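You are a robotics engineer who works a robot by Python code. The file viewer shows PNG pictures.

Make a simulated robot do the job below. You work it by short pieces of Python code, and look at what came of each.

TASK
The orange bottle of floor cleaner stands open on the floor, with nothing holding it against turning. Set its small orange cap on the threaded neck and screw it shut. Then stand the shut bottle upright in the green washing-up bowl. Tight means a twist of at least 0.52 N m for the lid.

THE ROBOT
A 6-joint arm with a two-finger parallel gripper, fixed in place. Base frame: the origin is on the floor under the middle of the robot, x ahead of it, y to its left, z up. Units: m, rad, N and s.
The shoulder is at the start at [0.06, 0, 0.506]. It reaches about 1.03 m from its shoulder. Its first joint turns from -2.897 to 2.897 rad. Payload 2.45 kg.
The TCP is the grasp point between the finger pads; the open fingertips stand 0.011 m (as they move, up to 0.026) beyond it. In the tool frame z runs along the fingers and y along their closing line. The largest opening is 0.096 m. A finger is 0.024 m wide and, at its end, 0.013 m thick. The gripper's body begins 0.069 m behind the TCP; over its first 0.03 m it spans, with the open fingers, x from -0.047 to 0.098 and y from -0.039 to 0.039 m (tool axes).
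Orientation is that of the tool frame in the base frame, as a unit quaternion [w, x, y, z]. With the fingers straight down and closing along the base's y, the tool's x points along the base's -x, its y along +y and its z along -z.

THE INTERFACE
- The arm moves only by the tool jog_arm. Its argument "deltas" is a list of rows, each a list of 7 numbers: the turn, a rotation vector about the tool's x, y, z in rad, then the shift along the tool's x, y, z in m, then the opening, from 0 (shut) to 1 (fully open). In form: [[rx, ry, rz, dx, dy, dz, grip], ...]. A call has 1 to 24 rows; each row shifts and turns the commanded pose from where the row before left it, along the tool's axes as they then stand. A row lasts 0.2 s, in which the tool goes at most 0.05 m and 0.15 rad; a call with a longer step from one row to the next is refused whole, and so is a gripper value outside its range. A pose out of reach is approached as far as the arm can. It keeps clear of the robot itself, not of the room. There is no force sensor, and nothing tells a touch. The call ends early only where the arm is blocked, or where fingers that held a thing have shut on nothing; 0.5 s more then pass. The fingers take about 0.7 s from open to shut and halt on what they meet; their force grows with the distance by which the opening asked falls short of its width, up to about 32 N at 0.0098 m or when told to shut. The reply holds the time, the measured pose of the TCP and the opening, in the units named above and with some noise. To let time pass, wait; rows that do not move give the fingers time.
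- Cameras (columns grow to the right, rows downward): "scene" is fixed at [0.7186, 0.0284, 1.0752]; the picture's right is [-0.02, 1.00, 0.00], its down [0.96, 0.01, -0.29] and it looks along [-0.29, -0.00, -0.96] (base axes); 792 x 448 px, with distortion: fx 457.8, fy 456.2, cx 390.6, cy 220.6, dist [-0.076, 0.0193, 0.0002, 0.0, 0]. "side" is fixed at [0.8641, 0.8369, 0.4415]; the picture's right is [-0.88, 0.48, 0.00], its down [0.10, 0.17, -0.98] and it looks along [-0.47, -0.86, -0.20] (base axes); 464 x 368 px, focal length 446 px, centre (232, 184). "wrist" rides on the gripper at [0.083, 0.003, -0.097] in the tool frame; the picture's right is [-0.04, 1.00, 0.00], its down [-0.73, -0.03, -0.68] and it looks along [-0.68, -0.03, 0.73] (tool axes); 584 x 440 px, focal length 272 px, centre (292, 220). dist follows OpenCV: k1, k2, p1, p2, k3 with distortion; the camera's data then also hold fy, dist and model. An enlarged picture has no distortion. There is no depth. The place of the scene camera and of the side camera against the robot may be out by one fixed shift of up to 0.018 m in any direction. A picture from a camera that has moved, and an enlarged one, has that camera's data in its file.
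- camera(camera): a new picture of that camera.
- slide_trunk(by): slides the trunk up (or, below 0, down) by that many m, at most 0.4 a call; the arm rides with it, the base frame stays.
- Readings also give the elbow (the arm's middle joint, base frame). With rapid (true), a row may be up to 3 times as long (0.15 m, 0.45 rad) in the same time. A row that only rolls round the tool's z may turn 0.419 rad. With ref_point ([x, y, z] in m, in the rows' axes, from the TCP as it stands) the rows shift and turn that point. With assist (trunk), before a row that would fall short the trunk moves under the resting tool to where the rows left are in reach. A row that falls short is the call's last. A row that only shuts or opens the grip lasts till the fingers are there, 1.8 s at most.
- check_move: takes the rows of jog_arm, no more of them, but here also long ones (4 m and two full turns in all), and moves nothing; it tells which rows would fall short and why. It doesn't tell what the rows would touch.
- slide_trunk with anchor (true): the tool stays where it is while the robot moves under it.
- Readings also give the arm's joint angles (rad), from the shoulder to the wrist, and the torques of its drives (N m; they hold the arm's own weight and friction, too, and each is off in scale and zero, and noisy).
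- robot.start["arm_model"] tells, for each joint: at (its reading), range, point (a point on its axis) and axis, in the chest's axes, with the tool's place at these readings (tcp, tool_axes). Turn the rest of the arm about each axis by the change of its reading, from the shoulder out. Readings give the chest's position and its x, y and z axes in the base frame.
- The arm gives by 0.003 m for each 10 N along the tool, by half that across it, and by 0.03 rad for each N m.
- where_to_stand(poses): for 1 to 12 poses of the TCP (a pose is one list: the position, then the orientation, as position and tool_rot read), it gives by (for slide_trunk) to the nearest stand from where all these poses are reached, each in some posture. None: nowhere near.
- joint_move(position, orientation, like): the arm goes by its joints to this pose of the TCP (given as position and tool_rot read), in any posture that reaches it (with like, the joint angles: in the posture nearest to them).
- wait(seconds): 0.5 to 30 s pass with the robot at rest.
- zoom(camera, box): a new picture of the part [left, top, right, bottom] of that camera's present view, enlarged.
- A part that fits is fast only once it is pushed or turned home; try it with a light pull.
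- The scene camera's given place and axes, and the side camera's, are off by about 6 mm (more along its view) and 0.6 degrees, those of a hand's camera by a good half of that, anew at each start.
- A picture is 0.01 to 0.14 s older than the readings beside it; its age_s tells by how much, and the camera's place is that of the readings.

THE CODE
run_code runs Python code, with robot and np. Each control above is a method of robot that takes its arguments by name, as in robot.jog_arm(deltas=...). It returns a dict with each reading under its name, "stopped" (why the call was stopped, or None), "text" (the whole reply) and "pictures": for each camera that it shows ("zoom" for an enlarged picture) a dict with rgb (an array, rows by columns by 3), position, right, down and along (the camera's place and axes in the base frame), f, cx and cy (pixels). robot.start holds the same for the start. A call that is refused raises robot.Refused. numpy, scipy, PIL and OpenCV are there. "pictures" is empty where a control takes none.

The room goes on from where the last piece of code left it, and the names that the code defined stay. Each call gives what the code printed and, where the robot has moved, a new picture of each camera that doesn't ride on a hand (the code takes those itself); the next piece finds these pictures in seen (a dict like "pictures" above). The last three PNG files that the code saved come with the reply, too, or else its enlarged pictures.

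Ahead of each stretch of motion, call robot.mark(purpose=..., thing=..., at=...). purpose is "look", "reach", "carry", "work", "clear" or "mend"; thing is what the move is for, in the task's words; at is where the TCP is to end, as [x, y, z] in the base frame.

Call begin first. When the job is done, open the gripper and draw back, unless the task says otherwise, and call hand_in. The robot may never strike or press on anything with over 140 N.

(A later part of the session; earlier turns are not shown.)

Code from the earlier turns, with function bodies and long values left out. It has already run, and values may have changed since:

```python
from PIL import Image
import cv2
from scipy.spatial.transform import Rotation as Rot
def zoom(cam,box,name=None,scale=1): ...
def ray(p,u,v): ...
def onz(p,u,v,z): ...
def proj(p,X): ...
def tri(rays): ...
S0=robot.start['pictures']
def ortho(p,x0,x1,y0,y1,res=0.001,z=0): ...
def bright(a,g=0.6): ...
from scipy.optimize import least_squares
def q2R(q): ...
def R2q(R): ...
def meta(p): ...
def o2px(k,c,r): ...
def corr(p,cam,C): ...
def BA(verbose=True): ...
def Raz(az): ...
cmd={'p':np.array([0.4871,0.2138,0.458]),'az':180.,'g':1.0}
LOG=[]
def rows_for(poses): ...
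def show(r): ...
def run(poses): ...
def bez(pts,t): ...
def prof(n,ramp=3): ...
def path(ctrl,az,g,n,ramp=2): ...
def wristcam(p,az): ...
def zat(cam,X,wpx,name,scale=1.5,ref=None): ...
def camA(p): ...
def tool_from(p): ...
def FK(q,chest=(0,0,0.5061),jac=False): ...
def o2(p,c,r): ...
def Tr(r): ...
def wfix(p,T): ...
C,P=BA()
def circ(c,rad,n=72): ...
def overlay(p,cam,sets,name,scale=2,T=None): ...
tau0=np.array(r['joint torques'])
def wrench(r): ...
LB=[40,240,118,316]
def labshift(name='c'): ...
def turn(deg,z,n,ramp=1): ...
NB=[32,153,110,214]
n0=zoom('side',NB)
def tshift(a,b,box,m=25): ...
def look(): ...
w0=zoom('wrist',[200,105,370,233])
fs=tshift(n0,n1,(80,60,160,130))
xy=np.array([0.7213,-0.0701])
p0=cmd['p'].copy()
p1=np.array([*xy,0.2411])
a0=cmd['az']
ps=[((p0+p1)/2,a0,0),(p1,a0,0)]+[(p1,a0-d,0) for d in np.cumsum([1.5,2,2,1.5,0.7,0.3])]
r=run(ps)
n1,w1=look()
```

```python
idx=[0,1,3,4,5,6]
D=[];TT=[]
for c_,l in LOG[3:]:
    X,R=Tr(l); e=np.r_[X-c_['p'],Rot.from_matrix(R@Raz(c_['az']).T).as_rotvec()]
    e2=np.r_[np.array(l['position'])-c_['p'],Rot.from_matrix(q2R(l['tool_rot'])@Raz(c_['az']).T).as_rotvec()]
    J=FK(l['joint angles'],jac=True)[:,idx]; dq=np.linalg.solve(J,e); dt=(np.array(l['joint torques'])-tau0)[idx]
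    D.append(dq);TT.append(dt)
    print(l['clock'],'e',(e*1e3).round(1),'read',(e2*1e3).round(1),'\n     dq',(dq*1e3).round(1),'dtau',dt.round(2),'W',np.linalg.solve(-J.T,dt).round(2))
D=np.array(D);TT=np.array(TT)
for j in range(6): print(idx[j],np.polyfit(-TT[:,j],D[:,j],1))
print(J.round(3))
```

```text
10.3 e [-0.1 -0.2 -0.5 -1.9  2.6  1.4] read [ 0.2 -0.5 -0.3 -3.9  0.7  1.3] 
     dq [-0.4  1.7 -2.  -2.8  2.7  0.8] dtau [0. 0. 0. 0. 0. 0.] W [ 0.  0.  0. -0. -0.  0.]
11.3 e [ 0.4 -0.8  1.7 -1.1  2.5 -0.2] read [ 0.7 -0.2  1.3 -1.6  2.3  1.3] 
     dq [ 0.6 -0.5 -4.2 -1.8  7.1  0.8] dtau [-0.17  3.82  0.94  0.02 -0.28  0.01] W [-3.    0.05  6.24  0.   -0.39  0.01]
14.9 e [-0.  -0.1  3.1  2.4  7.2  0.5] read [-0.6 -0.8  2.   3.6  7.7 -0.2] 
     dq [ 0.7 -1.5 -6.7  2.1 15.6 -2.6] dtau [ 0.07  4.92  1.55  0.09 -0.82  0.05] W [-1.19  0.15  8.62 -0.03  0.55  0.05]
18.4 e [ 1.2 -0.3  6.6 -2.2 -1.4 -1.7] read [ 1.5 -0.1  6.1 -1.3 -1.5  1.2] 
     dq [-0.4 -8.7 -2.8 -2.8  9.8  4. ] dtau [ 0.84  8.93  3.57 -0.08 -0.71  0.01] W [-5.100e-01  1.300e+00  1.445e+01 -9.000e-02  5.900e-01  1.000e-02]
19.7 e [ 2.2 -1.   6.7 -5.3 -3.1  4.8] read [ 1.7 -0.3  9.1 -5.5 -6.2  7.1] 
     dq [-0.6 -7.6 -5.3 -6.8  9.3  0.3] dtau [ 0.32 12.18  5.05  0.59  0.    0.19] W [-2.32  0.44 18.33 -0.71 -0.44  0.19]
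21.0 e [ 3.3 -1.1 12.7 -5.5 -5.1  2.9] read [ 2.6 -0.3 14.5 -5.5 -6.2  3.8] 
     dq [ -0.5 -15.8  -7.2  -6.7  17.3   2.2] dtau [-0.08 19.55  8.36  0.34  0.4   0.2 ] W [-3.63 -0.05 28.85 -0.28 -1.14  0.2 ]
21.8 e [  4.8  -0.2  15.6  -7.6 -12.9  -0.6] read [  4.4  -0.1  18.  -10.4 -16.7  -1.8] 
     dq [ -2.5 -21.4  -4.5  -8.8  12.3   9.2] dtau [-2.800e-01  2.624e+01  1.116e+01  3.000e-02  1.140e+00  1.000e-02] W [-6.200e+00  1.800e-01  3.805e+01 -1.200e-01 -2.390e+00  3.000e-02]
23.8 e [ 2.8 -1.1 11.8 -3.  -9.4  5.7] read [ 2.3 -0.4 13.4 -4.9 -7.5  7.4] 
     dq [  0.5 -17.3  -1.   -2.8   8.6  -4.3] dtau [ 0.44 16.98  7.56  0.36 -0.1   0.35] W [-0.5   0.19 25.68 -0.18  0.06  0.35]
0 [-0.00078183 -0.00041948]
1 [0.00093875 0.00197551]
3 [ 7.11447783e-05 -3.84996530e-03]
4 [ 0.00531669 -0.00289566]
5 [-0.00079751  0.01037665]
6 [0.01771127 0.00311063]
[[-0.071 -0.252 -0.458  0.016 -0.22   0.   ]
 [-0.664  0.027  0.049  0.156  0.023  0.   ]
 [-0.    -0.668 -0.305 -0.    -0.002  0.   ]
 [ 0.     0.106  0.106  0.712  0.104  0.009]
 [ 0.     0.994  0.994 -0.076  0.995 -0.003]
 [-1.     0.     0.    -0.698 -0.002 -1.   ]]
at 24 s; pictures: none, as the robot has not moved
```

```python
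cmd['tilt']=np.zeros(3)
def RR(az,t): return Rot.from_rotvec(t).as_matrix()@Raz(az)
def rows_for(poses):
    p,R,t=cmd['p'].copy(),RR(cmd['az'],cmd['tilt']),cmd['tilt']; rows=[]
    for ps_ in poses:
        q,a,g=ps_[:3]; t=ps_[3] if len(ps_)>3 else t
        R2=RR(a,t); rv=Rot.from_matrix(R.T@R2).as_rotvec(); d=R.T@(np.array(q)-p)
        rows.append([*map(float,np.round(rv,8)),*map(float,np.round(d,8)),float(g)]); p,R=np.array(q),R2
    return rows
def run(poses):
    rows=rows_for(poses); r=robot.jog_arm(deltas=rows)
    cmd['p'],cmd['az'],cmd['g']=np.array(poses[-1][0],float),poses[-1][1],poses[-1][2]
    for ps_ in poses:
        if len(ps_)>3: cmd['tilt']=np.array(ps_[3])
    LOG.append((dict(cmd),{k:v for k,v in r.items() if k!='pictures'})); show(r); return r
robot.mark(purpose='reach',thing='small orange cap',at=[0.7245,-0.0705,0.279])
xy=np.array([0.7245,-0.0705]);a0=cmd['az'];pA=np.array([*xy,0.2535])
ps=[((cmd['p']+pA)/2,a0,0),(pA,a0,0),(pA,a0,0.52)]
ps+=[(np.array([*xy,0.2535+(0.285-0.2535)*u]),a0+(90-a0)*u,0.52) for u in prof(5,1)]
ps+=[(ps[-1][0],90,0.285)]
r=run(ps);wrench(r);T6=Tr(r)
n2=zoom('side',NB,'b',2);w2=zoom('wrist',[200,105,370,233],'a',1.5);labshift()
```

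```text
t 26.6 pos [0.7251, -0.0711, 0.2826] err mm [ 0.6 -0.6 -2.4] az err -0.16 tilt [ 0.0042 -0.0042] w 0.0273 stop None
   q [0.105, 0.913, 0.0, 1.382, -0.003, 0.843, 1.475] tau [0.26, -33.57, 0.37, -9.74, 0.08, -0.28, 0.56] chest z 0.5061
   F [-0.3 -0.2  0.1] tau7 0.04 FK [ 0.7249 -0.0706  0.2829] FKerr mm [ 0.4 -0.1 -2.1] az lag -0.42
   label edge px [244.83 182.98]
at 27 s; pictures: scene, side, b.png, a.png, c.png
```

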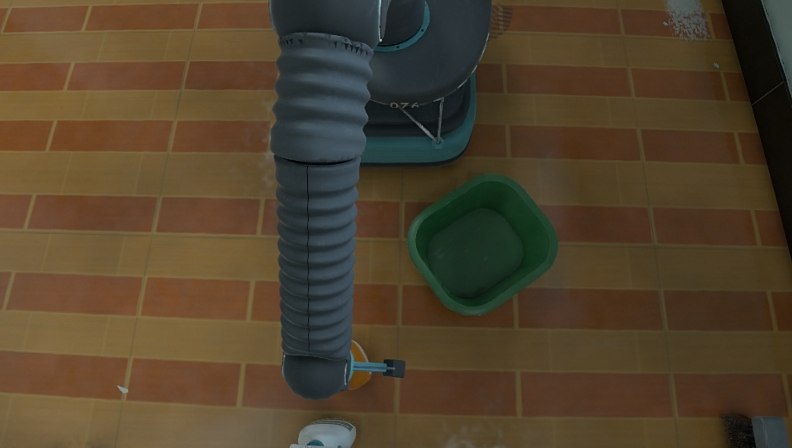

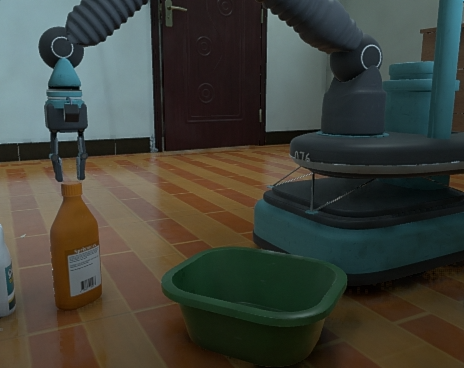

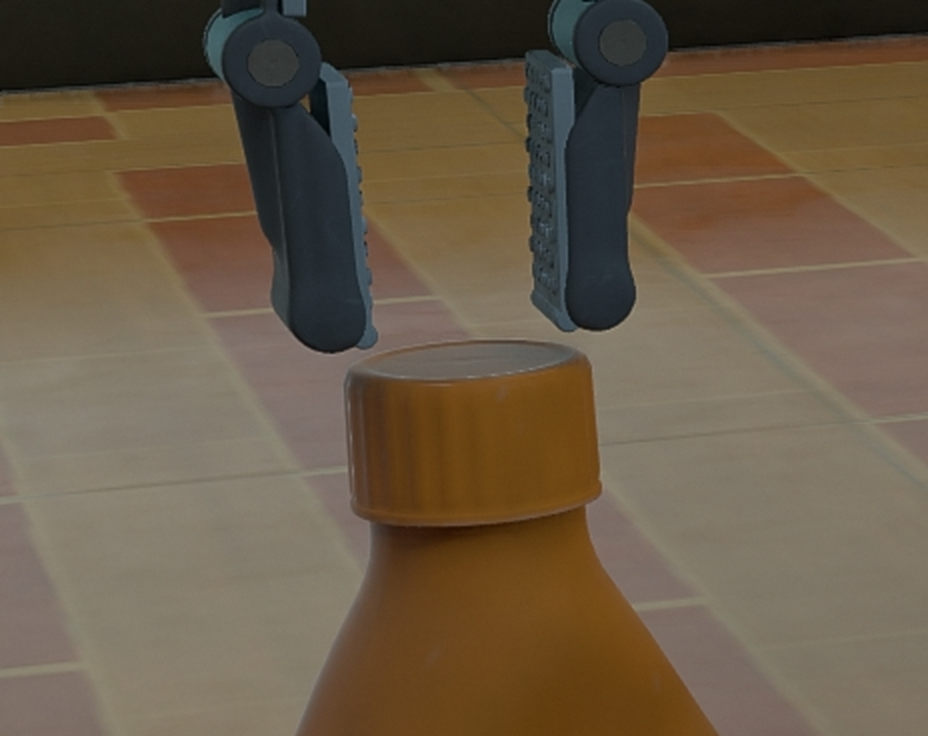

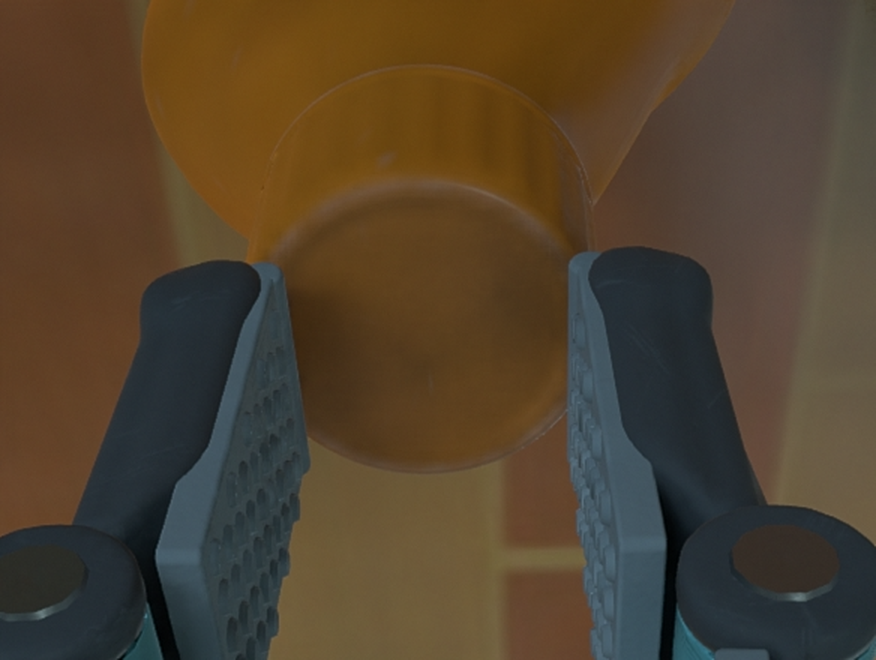

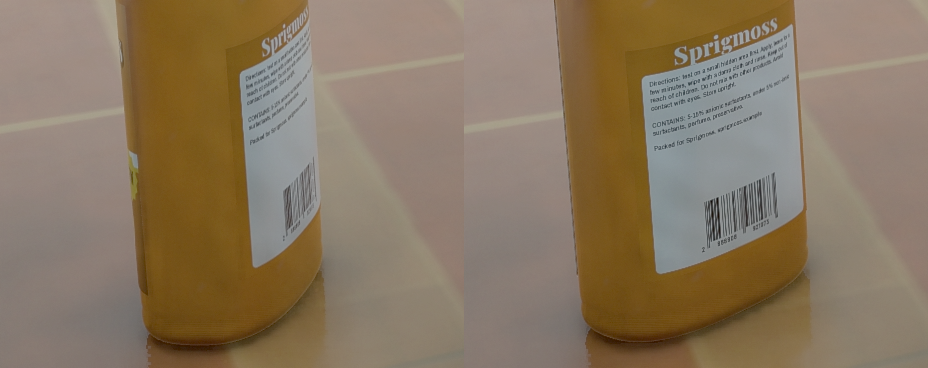

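```python
def fit_circle(views,x0,rad=None):
    def res(x):
        rr=x[3] if rad is None else rad; out=[]
        for q,pts in views:
            uv=proj(q,circ(x[:3],rr,1440))
            for pt in pts:
                i=np.argmin(np.linalg.norm(uv-pt,axis=1)); t=uv[(i+1)%1440]-uv[i-1]; t/=np.linalg.norm(t)
                d=pt-uv[i]; out.append(t[0]*d[1]-t[1]*d[0])
        return np.array(out)
    s=least_squares(res,x0,diff_step=None,x_scale=1e-3); return s.x,s.fun.round(1)
qw=corr(wfix(w2,T6),'wrist',C);qs=corr(n2,'side',C)
pw=np.array([(272,156),(330,92),(425,65),(520,94),(580,168)])/1.5
pS=np.array([(352,508),(400,524),(470,526),(550,514),(602,488)])/2
x,f=fit_circle([(qw,pw),(qs,pS)],[0.724,-0.07,0.229,0.0195]);print(x.round(4),f)
print('tips',(T6[0]+T6[1]@[0,0,.026]).round(4),T6[1][:,2])
tips=np.array([T6[0]+T6[1]@[sx*.012,sy*.0137,.0255] for sx in(-1,1) for sy in (-1,1)])
sets=[(circ(x[:3],x[3]),(0,255,0)),(circ(x[:3]+[0,0,.0235],.017),(0,255,255)),(tips,(255,0,0))]
overlay(w2,'wrist',sets,'a',2,T6);overlay(n2,'side',sets,'b',2)
wref=zoom('wrist',[225,100,335,183]); wref2=zoom('wrist',[180,20,380,171])
sref=zoom('scene',[290,325,422,400])
```

```text
[ 0.7234 -0.0711  0.2284  0.0196] [-0.1 -0.6  0.3  0.5 -0.4 -0.  -0.1  0.6 -0.3  0.7]
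tips [ 0.725  -0.0707  0.2569] [ 0.00338376 -0.00248864 -0.99999119]
at 27 s; pictures: a.png, b.png
```

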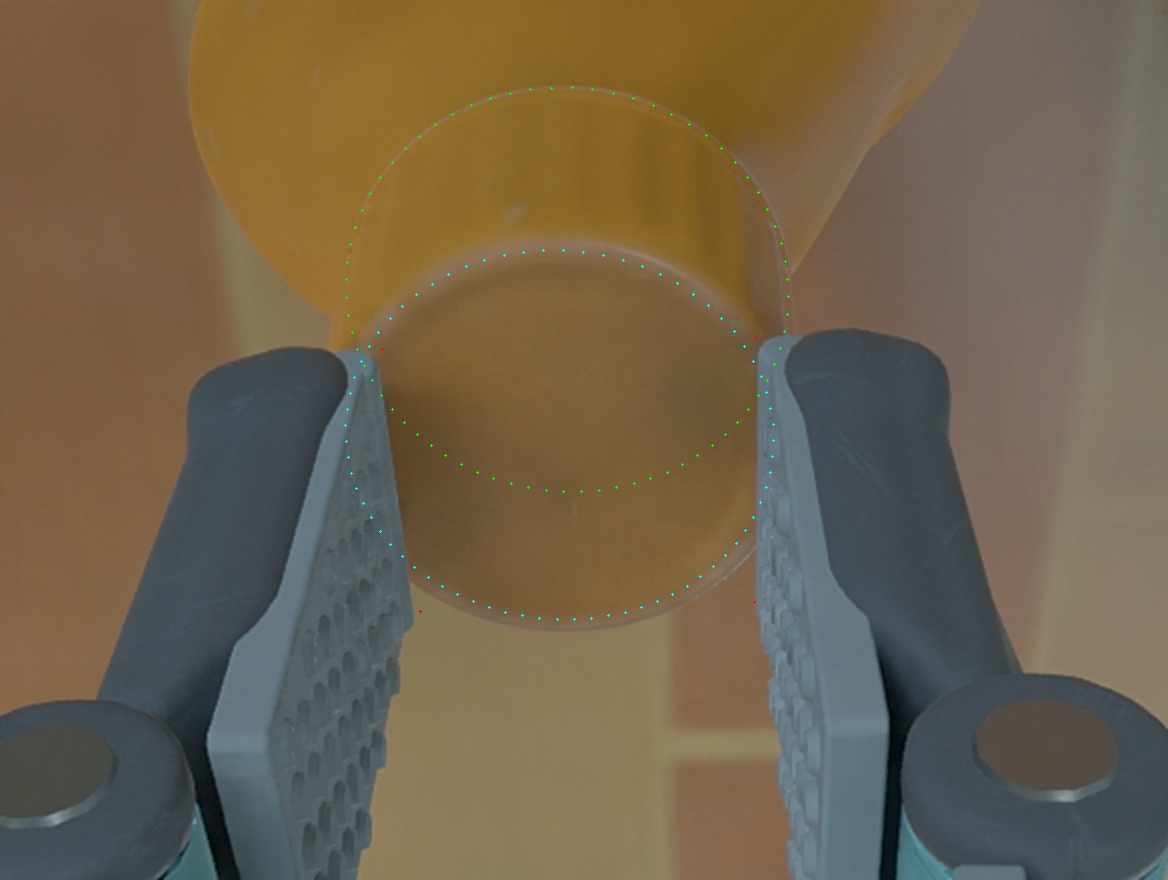

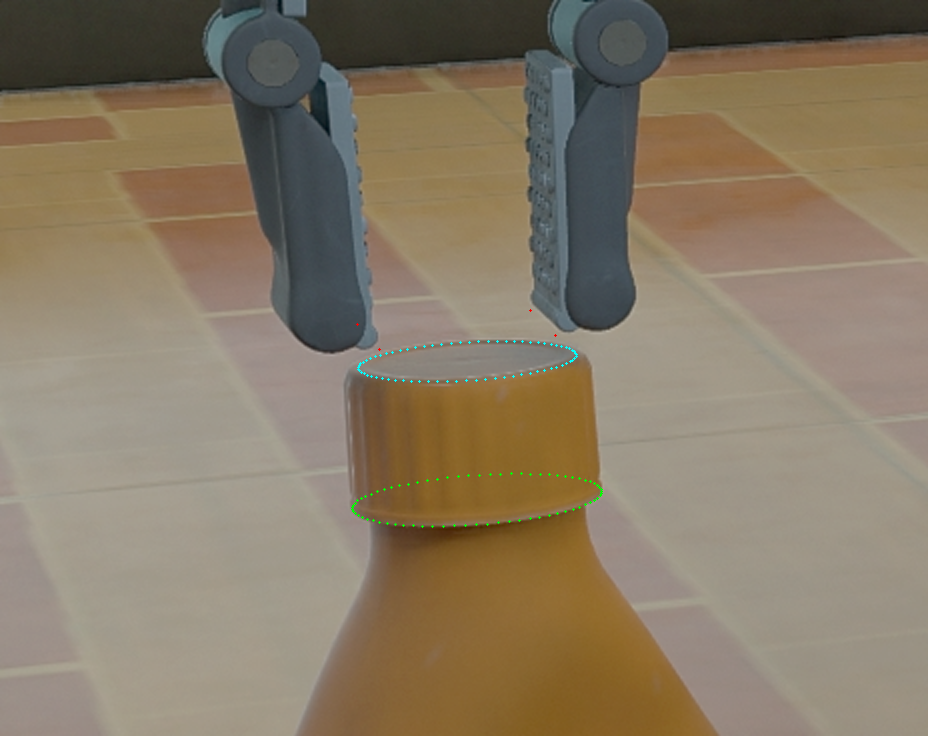

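```python
base=np.array([0.7229,-0.0709,0.280]);tb=np.array([0.003,0.003,0])
ua=np.array([0.994,-0.106,0]);ub=np.array([0.106,0.994,0])
def pressed(F): return base+[0,0,-0.00046*F]-ua*0.0001*F, tb+ub*0.0003*F
G=0.25
robot.mark(purpose='work',thing='small orange cap',at=[0.7234,-0.0711,0.278])
ps=[(base+[0,0,.004],90,G,tb),(base+[0,0,.0025],90,G,tb),(base+[0,0,.001],90,G,tb)]+[(pressed(F)[0],90,G,pressed(F)[1]) for F in (2,10,18,25)]
r=run(ps);F,t7=wrench(r)
n0=n2;w0=w2
n1,w1=look()
```

```text
t 28.3 pos [0.7235, -0.0711, 0.277] err mm [ 3.1 -0.5  8.5] az err -0.32 tilt [0.0057 0.0056] w 0.0245 stop None
   q [0.108, 0.918, 0.0, 1.391, 0.005, 0.829, 1.464] tau [1.35, -19.98, -0.41, -3.41, 0.18, 0.17, 0.54] chest z 0.5065
   F [ 0.4  1.2 20.1] tau7 0.02 FK [ 0.7228 -0.0711  0.2771] FKerr mm [ 2.4 -0.5  8.6] az lag -0.26
   neck shift px (3.2/mm; right=-x) (array([1.12, 0.27], dtype=float32), 1.0) cap top (array([7.12, 0.4 ], dtype=float32), 0.77)
   label edge px [244.83 183.37]
at 28 s; pictures: scene, side, b.png, a.png, c.png
```

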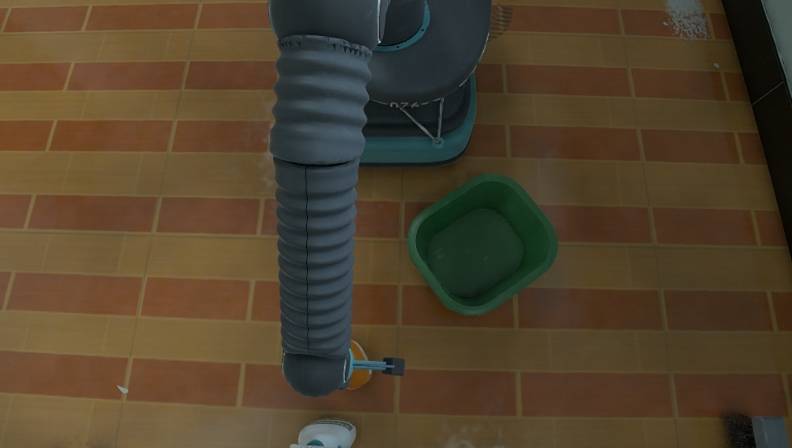

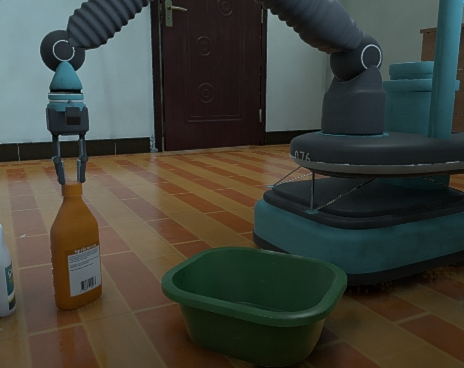

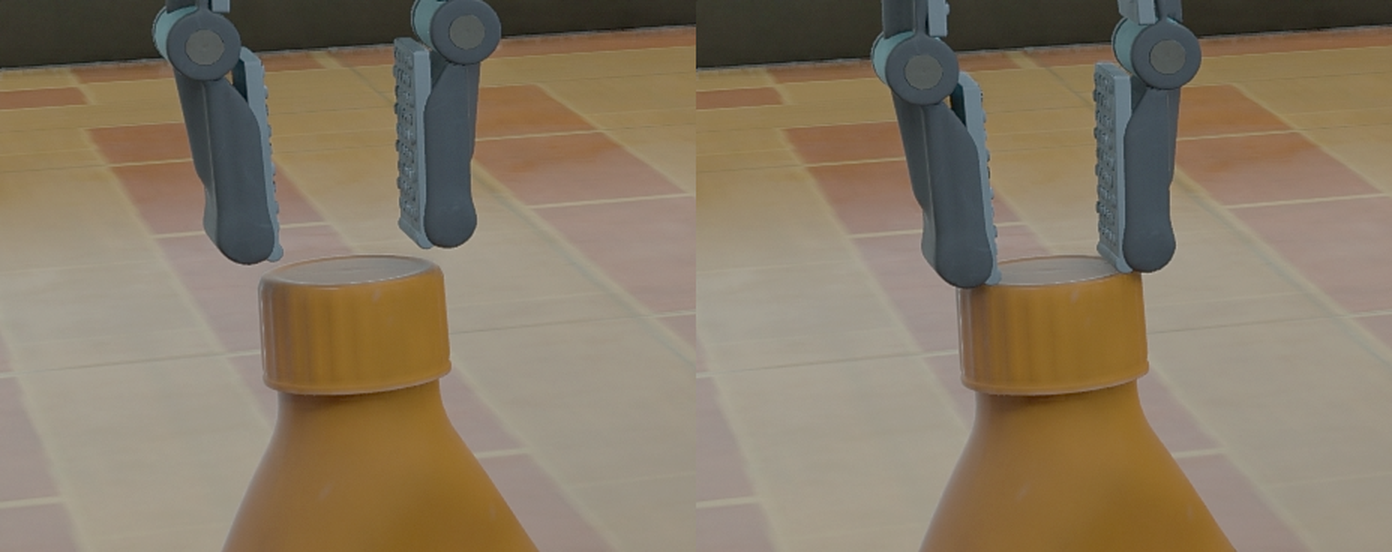

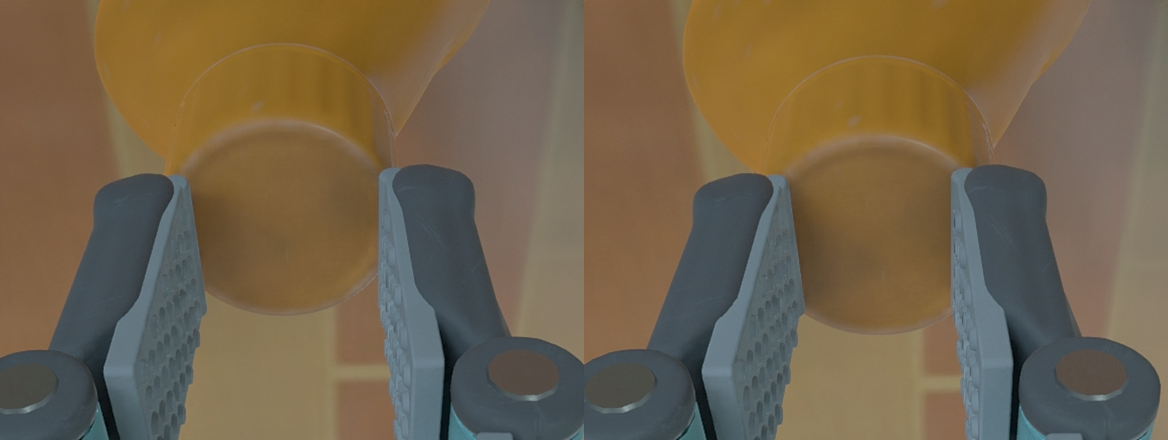

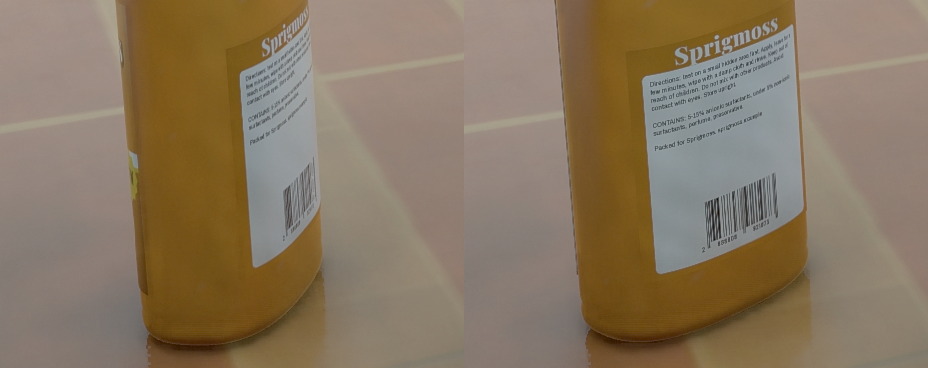

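```python
def lean_pic(name='a'):
    p=zoom('side',[0,55,130,158]); 
    sets=[(circ([0.7231,-0.0711,z],rr,36),(0,255,0)) for z,rr in ((0.277+0.135,0.036),(0.277+0.15,0.034))]+[(np.array([[0.7231,-0.0711,z] for z in np.arange(0.25,0.52,0.005)]),(255,0,0))]
    overlay(p,'side',sets,name,3); return p
lp0=lean_pic()
p=zoom('scene',[270,325,410,405]);sc0=p
overlay(p,'scene',[(circ([0.7231,-0.0711,z],rr,36),(0,255,0)) for z,rr in ((0.277+0.135,0.036),(0.277+0.2216,0.036))],'b',2)
```

```text
at 28 s; pictures: a.png, b.png
```

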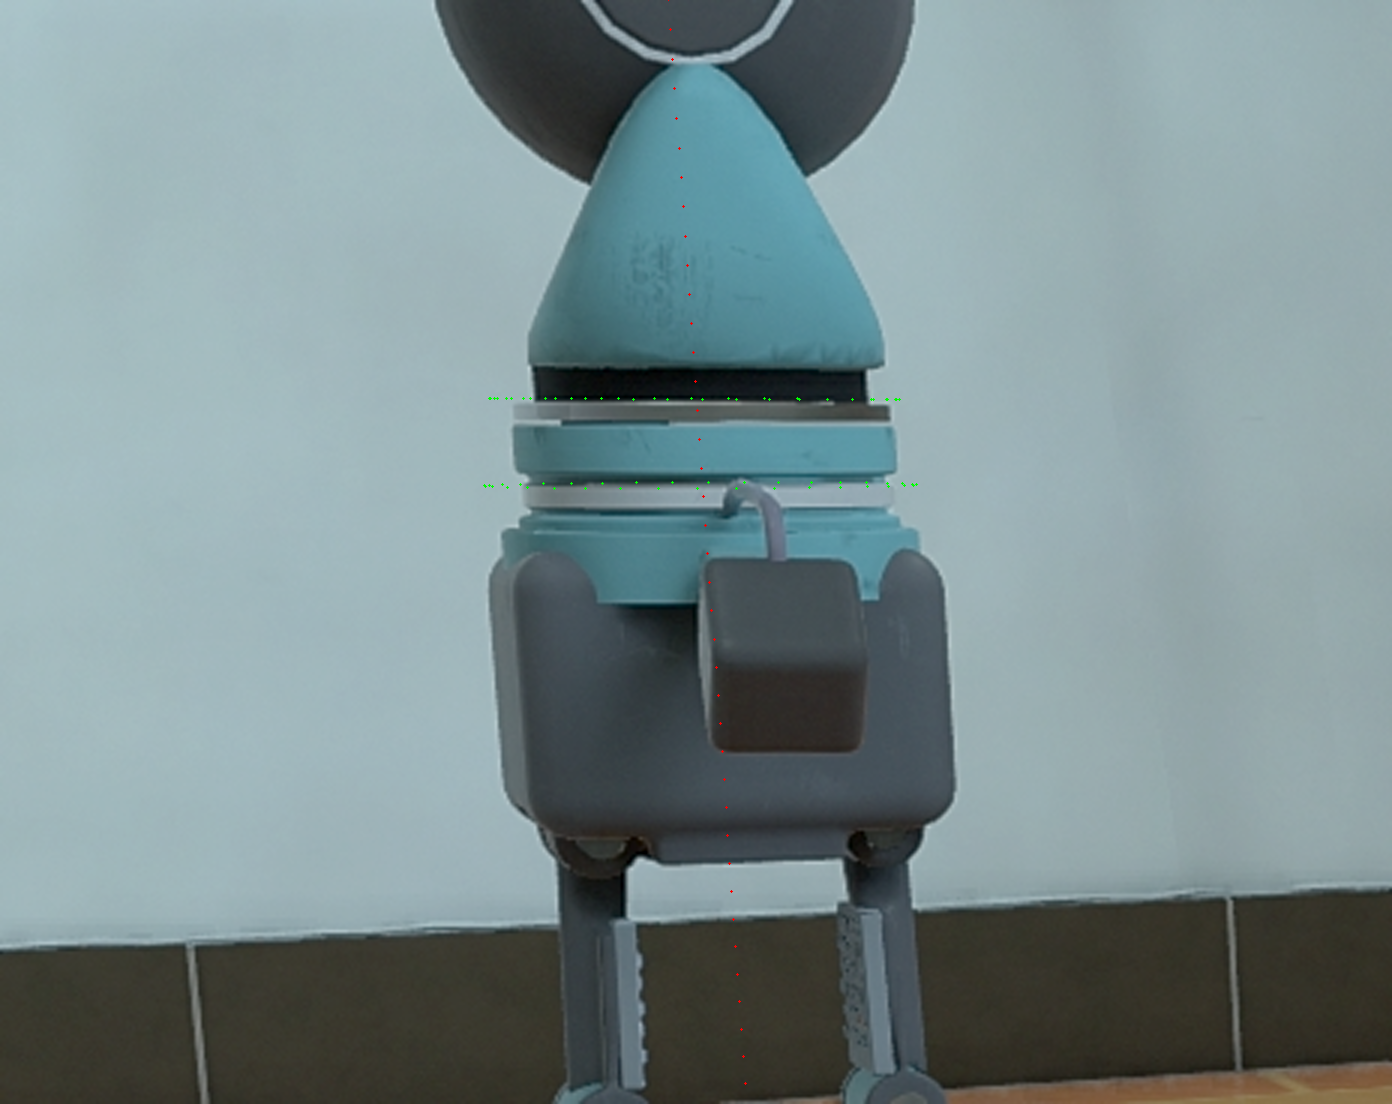

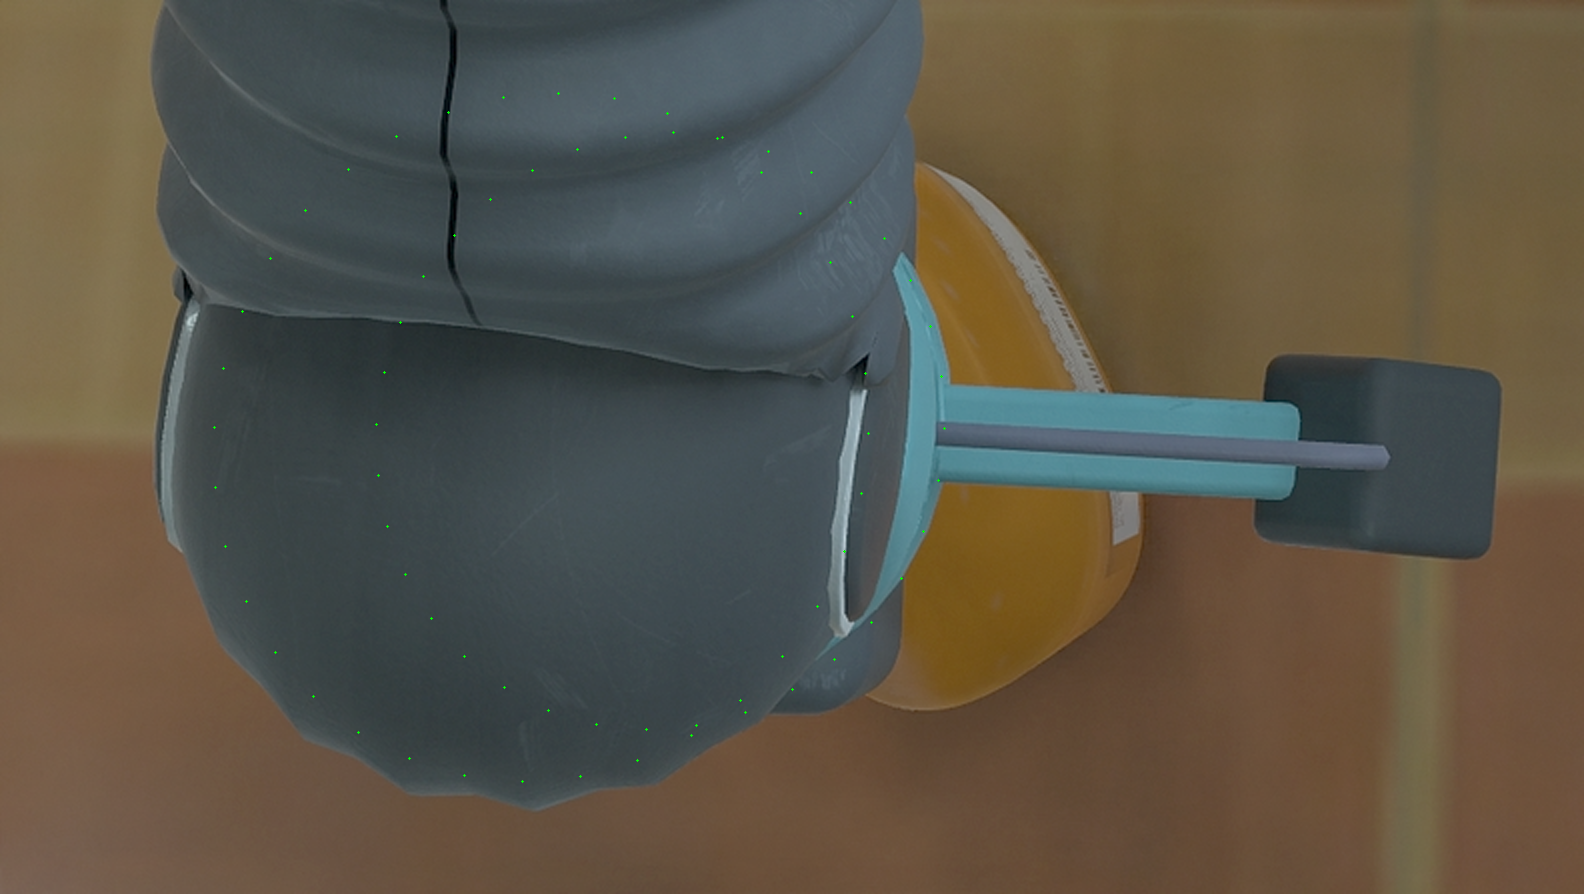

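```python
p20=cmd['p'].copy();t20=cmd['tilt'].copy()
def pressed(F): return p20+[0,0,-0.00045*(F-20)]-ua*0.00009*(F-20), t20+ub*0.0004*(F-20)+np.array([-0.003,0,0])*min(1,max(0,(F-20)/20))
def capshift():
    n1=zoom('side',NB); s=tshift(n0,n1,(160,245,310,300)); print('   neck shift',s); return s[0]
ok=True
for Fs in ((28,36,42),(50,56,60)):
    r=run([(pressed(F)[0],90,G,pressed(F)[1]) for F in Fs]);F,t7=wrench(r);s=capshift()
    if r['stopped'] or abs(s[0])>4 or abs(s[1])>3 or abs(r['grip_width']-0.0245)>0.002 or r['position'][2]<0.274: ok=False;break
n1,w1=look();wP=zoom('wrist',[225,100,335,183]);wP2=zoom('wrist',[180,20,380,171]);labP=zoom('side',LB);nP=n1
if ok:
    r=run([(cmd['p'],90-d,G) for d in np.cumsum([2,3,3,2.5,1,0.5])]);F,t7=wrench(r)
    w0=w1;n1,w1=look()
```

```text
t 29.2 pos [0.7237, -0.0708, 0.2766] err mm [ 5.3 -0.4 18. ] az err -0.24 tilt [-0.0014 -0.0042] w 0.025 stop None
   q [0.105, 0.923, 0.0, 1.384, -0.003, 0.836, 1.473] tau [0.06, -6.77, -0.06, 2.08, 0.18, 0.32, 0.61] chest z 0.5063
   F [-0.7 -0.6 40.1] tau7 0.09 FK [ 0.7233 -0.0705  0.2758] FKerr mm [ 4.9 -0.  17.2] az lag -0.3
   neck shift (array([0.49, 0.32], dtype=float32), 1.0)
t 29.9 pos [0.7226, -0.0712, 0.2765] err mm [ 5.8 -0.9 26. ] az err -0.24 tilt [-0.     -0.0057] w 0.0259 stop None
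   q [0.106, 0.925, 0.0, 1.384, -0.003, 0.833, 1.473] tau [0.02, 5.19, 0.28, 5.5, 0.21, -0.06, 0.48] chest z 0.5064
   F [-5.4  0.  59.3] tau7 -0.04 FK [ 0.7235 -0.0711  0.2745] FKerr mm [ 6.6 -0.9 24. ] az lag -0.36
   neck shift (array([0.38, 0.48], dtype=float32), 1.0)
   neck shift px (3.2/mm; right=-x) (array([0.38, 0.48], dtype=float32), 1.0) cap top (array([5.89, 0.68], dtype=float32), 0.78)
   label edge px [244.83 183.15]
t 31.5 pos [0.7227, -0.0714, 0.2764] err mm [ 5.9 -1.1 25.9] az err 0.97 tilt [0. 0.] w 0.0259 stop None
   q [0.106, 0.927, 0.0, 1.381, 0.0, 0.84, 1.656] tau [0.68, 4.32, 0.42, 5.29, 0.73, -0.03, 1.31] chest z 0.5061
   F [-4.8 -0.3 57.9] tau7 0.79 FK [ 0.7228 -0.0706  0.2739] FKerr mm [ 6.  -0.3 23.4] az lag 1.04
   neck shift px (3.2/mm; right=-x) (array([1.06, 0.49], dtype=float32), 1.0) cap top (array([3.1, 0.7], dtype=float32), 0.91)
   label edge px [244.83 181.41]
at 31 s; pictures: scene, side, b.png, a.png, c.png
```

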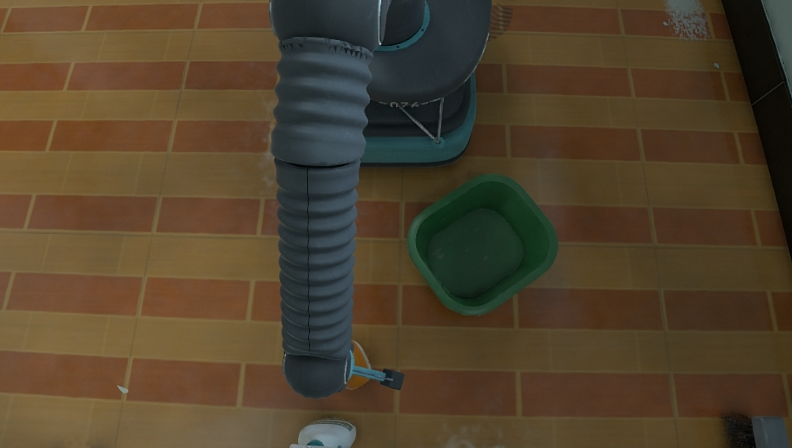

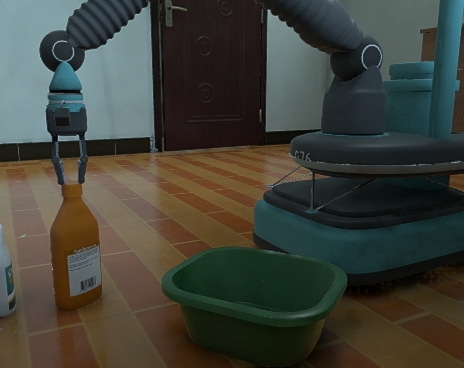

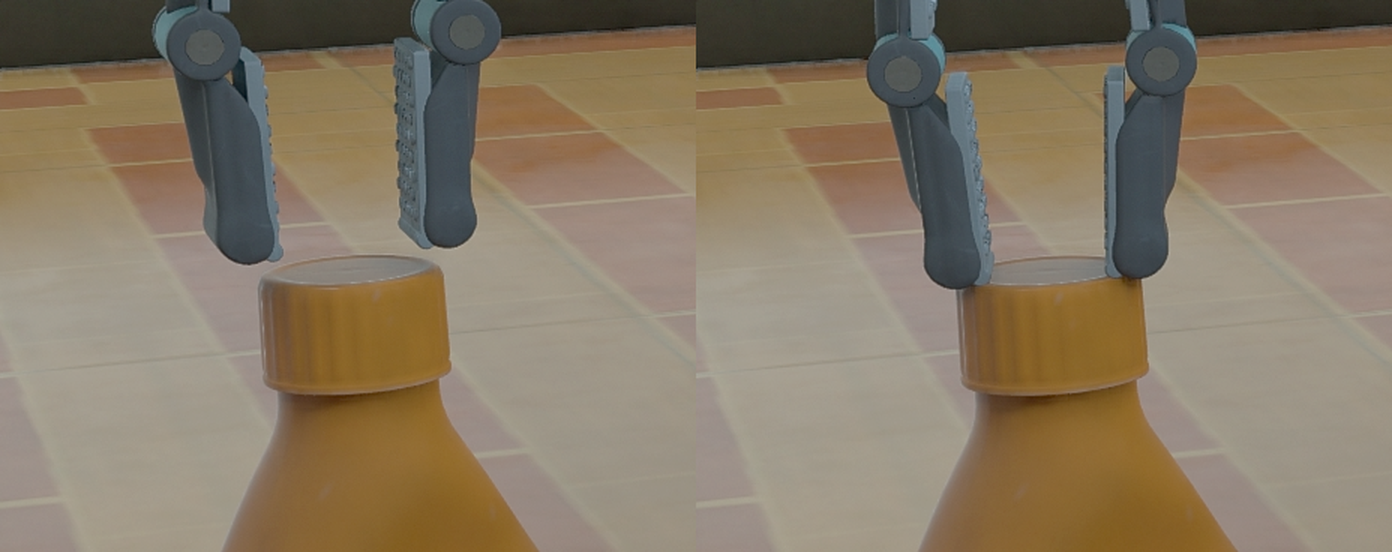

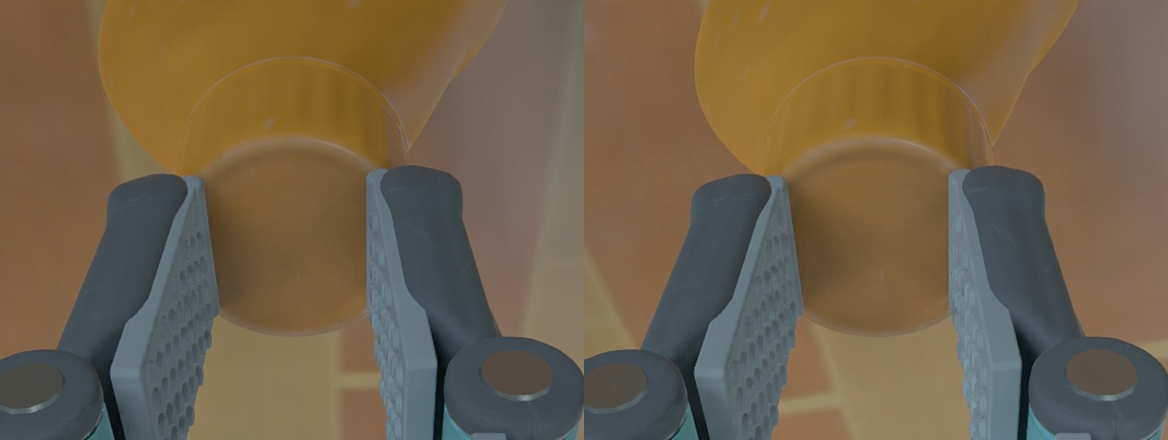

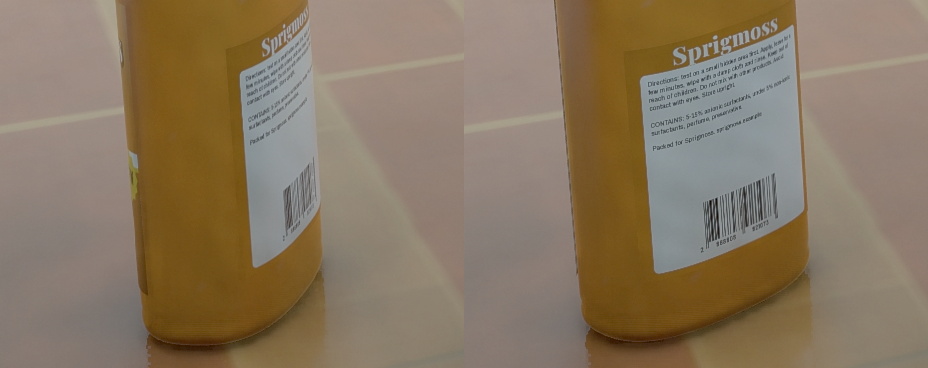

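```python
robot.mark(purpose='reach',thing='orange bottle of floor cleaner',at=[0.7232,-0.0711,0.257])
ps=[(pressed(F)[0],a,G,pressed(F)[1]) for F,a in ((50,78.6),(30,79),(10,79))]
t0=np.array([0.002,0.003,0]);up=np.array([0.7229,-0.0709,0.283])
ps+=[(up,79,G,t0),(up,79,0.56,t0)]
ps+=[(up+[0,0,-0.025*u],79,0.56,t0) for u in prof(4,1)]
r=run(ps);wrench(r)
n3=zoom('side',NB,'b',1.5);w3=zoom('wrist',[200,105,370,233],'a',1.5)
bz=zoom('scene',[350,165,620,320],'c',1.5)
```

```text
t 34.1 pos [0.7225, -0.0708, 0.257] err mm [-0.4  0.1 -1. ] az err -0.36 tilt [0.0018 0.0041] w 0.0537 stop None
   q [0.106, 0.951, 0.0, 1.382, 0.005, 0.81, 1.658] tau [0.59, -34.86, 0.46, -9.63, 0.11, -0.33, 0.55] chest z 0.5057
   F [ 1.   0.1 -2.2] tau7 0.03 FK [ 0.7234 -0.0698  0.2571] FKerr mm [ 0.5  1.1 -0.9] az lag -0.27
at 34 s; pictures: scene, side, b.png, a.png, c.png
```

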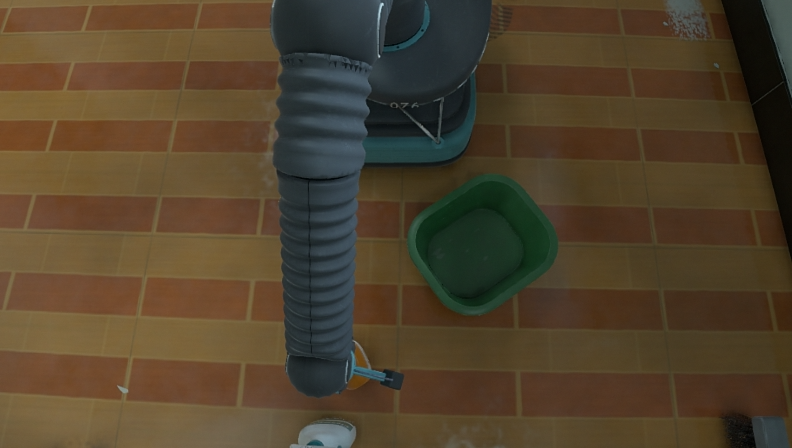

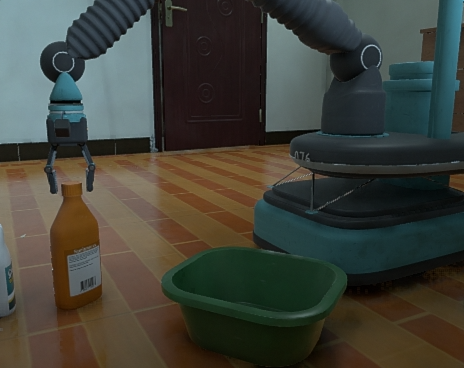

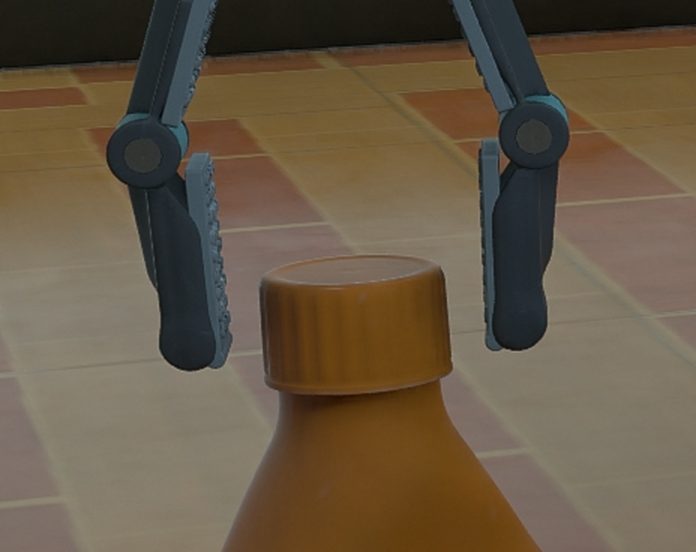

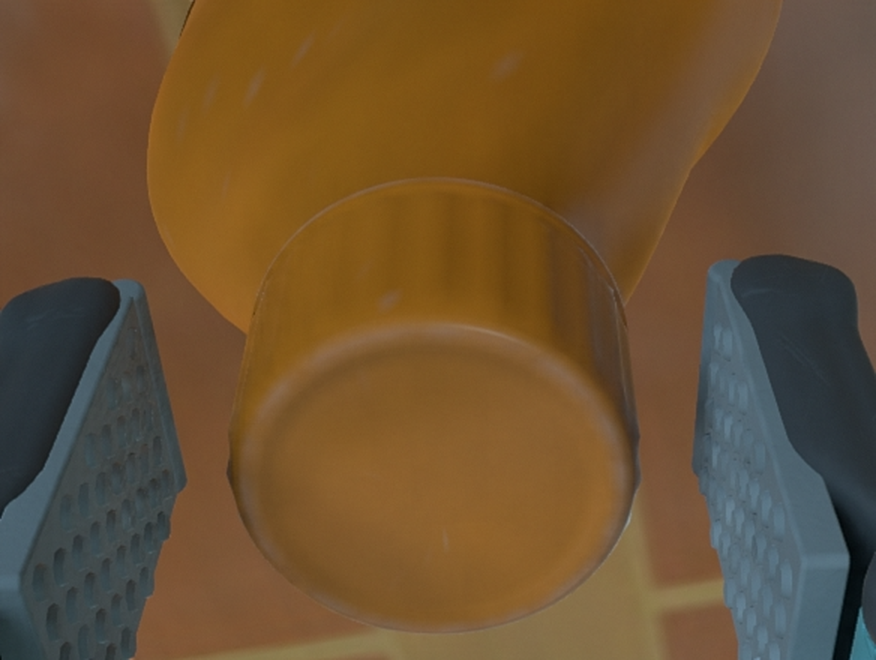

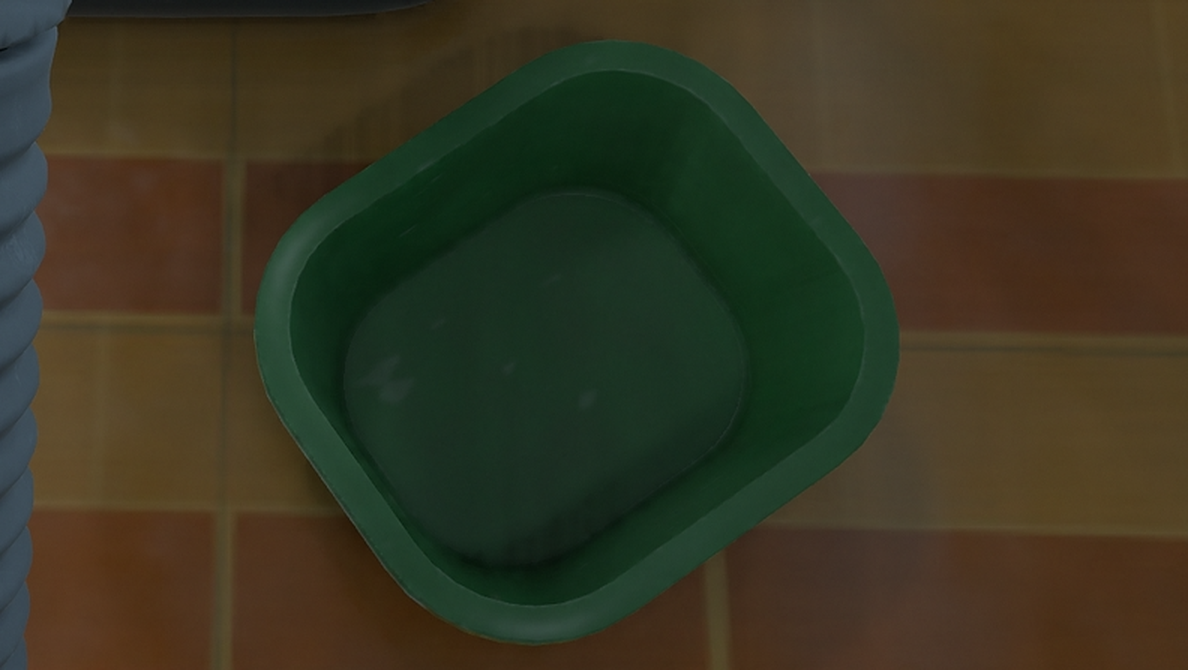

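```python
qb=corr(bz,'scene',C)
fp=np.array([onz(qb,u/1.5,v/1.5,0.004) for u,v in ((343,385),(750,370),(575,188),(515,565))]);bc=fp.mean(0);print(fp.round(3),bc)
for h in (0.11,0.12,0.13,0.14):
    rp=np.array([onz(qb,u/1.5,v/1.5,h) for u,v in ((254,335),(900,345),(610,40),(535,643))]);print(h,rp.mean(0).round(3),proj(corr(S0['side'],'side',C),rp).round().tolist())
rim=np.array([onz(qb,u/1.5,v/1.5,0.125) for u,v in ((254,335),(270,400),(335,500),(410,598),(470,632),(535,643),(620,615),(740,540))])
ps=path([(0.7229,-0.0709,0.46),(0.68,-0.025,0.50),(0.52,0.155,0.50),(bc[0],bc[1],0.46),(bc[0],bc[1],0.275)],79+25,0.0,22,ramp=4)
ps=[(p,a,0.0) for p,a,g_ in ps]
for p,a,g_ in ps: print(p.round(3),'base z',round(p[2]-0.262,3),'to rim',np.linalg.norm(rim[:,:2]-p[:2],axis=1).min().round(3))
rw=np.array(rows_for(ps)); print(np.linalg.norm(rw[:,3:6],axis=1).max()); print(robot.check_move(deltas=rw.tolist())['text'])
```

```text
[[0.474 0.095 0.004]
 [0.465 0.323 0.004]
 [0.358 0.231 0.004]
 [0.575 0.187 0.004]] [0.4679296  0.20914306 0.004     ]
0.11 [0.472 0.207 0.11 ] [[212.0, 248.0], [309.0, 317.0], [334.0, 265.0], [164.0, 288.0]]
0.12 [0.474 0.205 0.12 ] [[211.0, 244.0], [306.0, 310.0], [332.0, 260.0], [163.0, 282.0]]
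0.13 [0.477 0.203 0.13 ] [[209.0, 239.0], [303.0, 302.0], [329.0, 255.0], [162.0, 276.0]]
0.14 [0.48  0.201 0.14 ] [[208.0, 235.0], [301.0, 295.0], [327.0, 250.0], [161.0, 270.0]]
[ 0.723 -0.071  0.266] base z 0.004 to rim 0.222
[ 0.723 -0.071  0.281] base z 0.019 to rim 0.221
[ 0.722 -0.07   0.305] base z 0.043 to rim 0.22
[ 0.719 -0.067  0.336] base z 0.074 to rim 0.216
[ 0.713 -0.06   0.37 ] base z 0.108 to rim 0.208
[ 0.703 -0.049  0.401] base z 0.139 to rim 0.193
[ 0.688 -0.033  0.428] base z 0.166 to rim 0.171
[ 0.669 -0.012  0.448] base z 0.186 to rim 0.144
[0.648 0.012 0.462] base z 0.2 to rim 0.113
[0.625 0.037 0.47 ] base z 0.208 to rim 0.079
[0.601 0.063 0.473] base z 0.211 to rim 0.046
[0.578 0.089 0.472] base z 0.21 to rim 0.019
[0.555 0.115 0.466] base z 0.204 to rim 0.033
[0.532 0.139 0.455] base z 0.193 to rim 0.063
[0.511 0.162 0.438] base z 0.176 to rim 0.093
[0.494 0.181 0.415] base z 0.153 to rim 0.118
[0.481 0.195 0.385] base z 0.123 to rim 0.128
[0.473 0.203 0.352] base z 0.09 to rim 0.129
[0.47  0.207 0.322] base z 0.06 to rim 0.13
[0.468 0.209 0.298] base z 0.036 to rim 0.13
[0.468 0.209 0.283] base z 0.021 to rim 0.13
[0.468 0.209 0.275] base z 0.013 to rim 0.13
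0.035019034538994645
every row is in reach
at 34 s; pictures: scene, side
```

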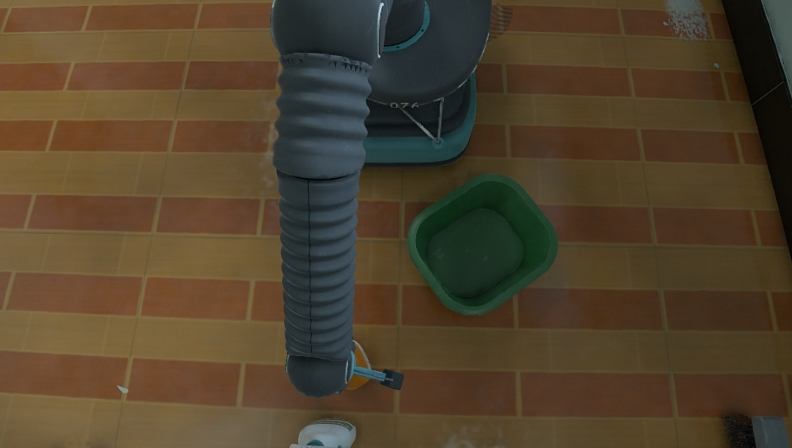

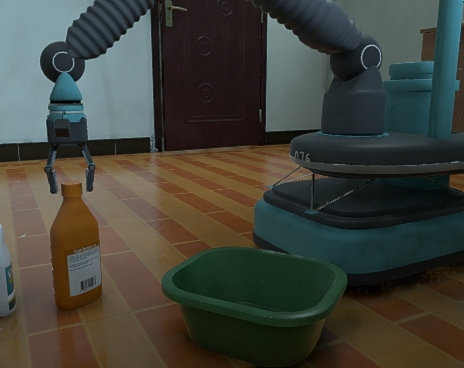

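```python
r=run([(cmd['p'],79,0.0)]);wrench(r);zg=r['position'][2]
if 0.036<r['grip_width']<0.043:
    robot.mark(purpose='carry',thing='orange bottle of floor cleaner',at=[0.468,0.209,0.262])
    ps=path([(0.7229,-0.0709,0.45),(0.68,-0.025,0.485),(0.52,0.155,0.485),(bc[0],bc[1],0.45),(bc[0],bc[1],0.280)],79,0.0,21,ramp=4)
    r=run(ps)
    W=robot.camera(camera='wrist')['pictures']['wrist'];Image.fromarray(W['rgb']).resize((1168,880),Image.LANCZOS).save('a.png')
    sb=zoom('side',[130,160,390,366],'b',2)
```

```text
t 35.4 pos [0.7229, -0.0709, 0.257] err mm [ 0.  0. -1.] az err -0.36 tilt [0.0018 0.0041] w 0.0392 stop None
   q [0.106, 0.951, 0.0, 1.381, 0.005, 0.81, 1.658] tau [0.89, -33.34, 0.21, -9.44, 0.07, -0.37, 0.54] chest z 0.5057
   F [0.  0.7 0.4] tau7 0.02 FK [ 0.7238 -0.0699  0.2574] FKerr mm [ 0.9  1.  -0.6] az lag -0.27
t 40.1 pos [0.469, 0.2109, 0.2775] err mm [ 1.1  1.8 -2.5] az err -0.36 tilt [0.0018 0.0041] w 0.0392 stop None
   q [-0.475, 0.585, 0.0, 2.126, 0.01, 0.431, 2.234] tau [0.25, -26.65, 0.19, -8.11, 0.07, -0.3, 0.57] chest z 0.5057
at 40 s; pictures: scene, side, a.png, b.png
```

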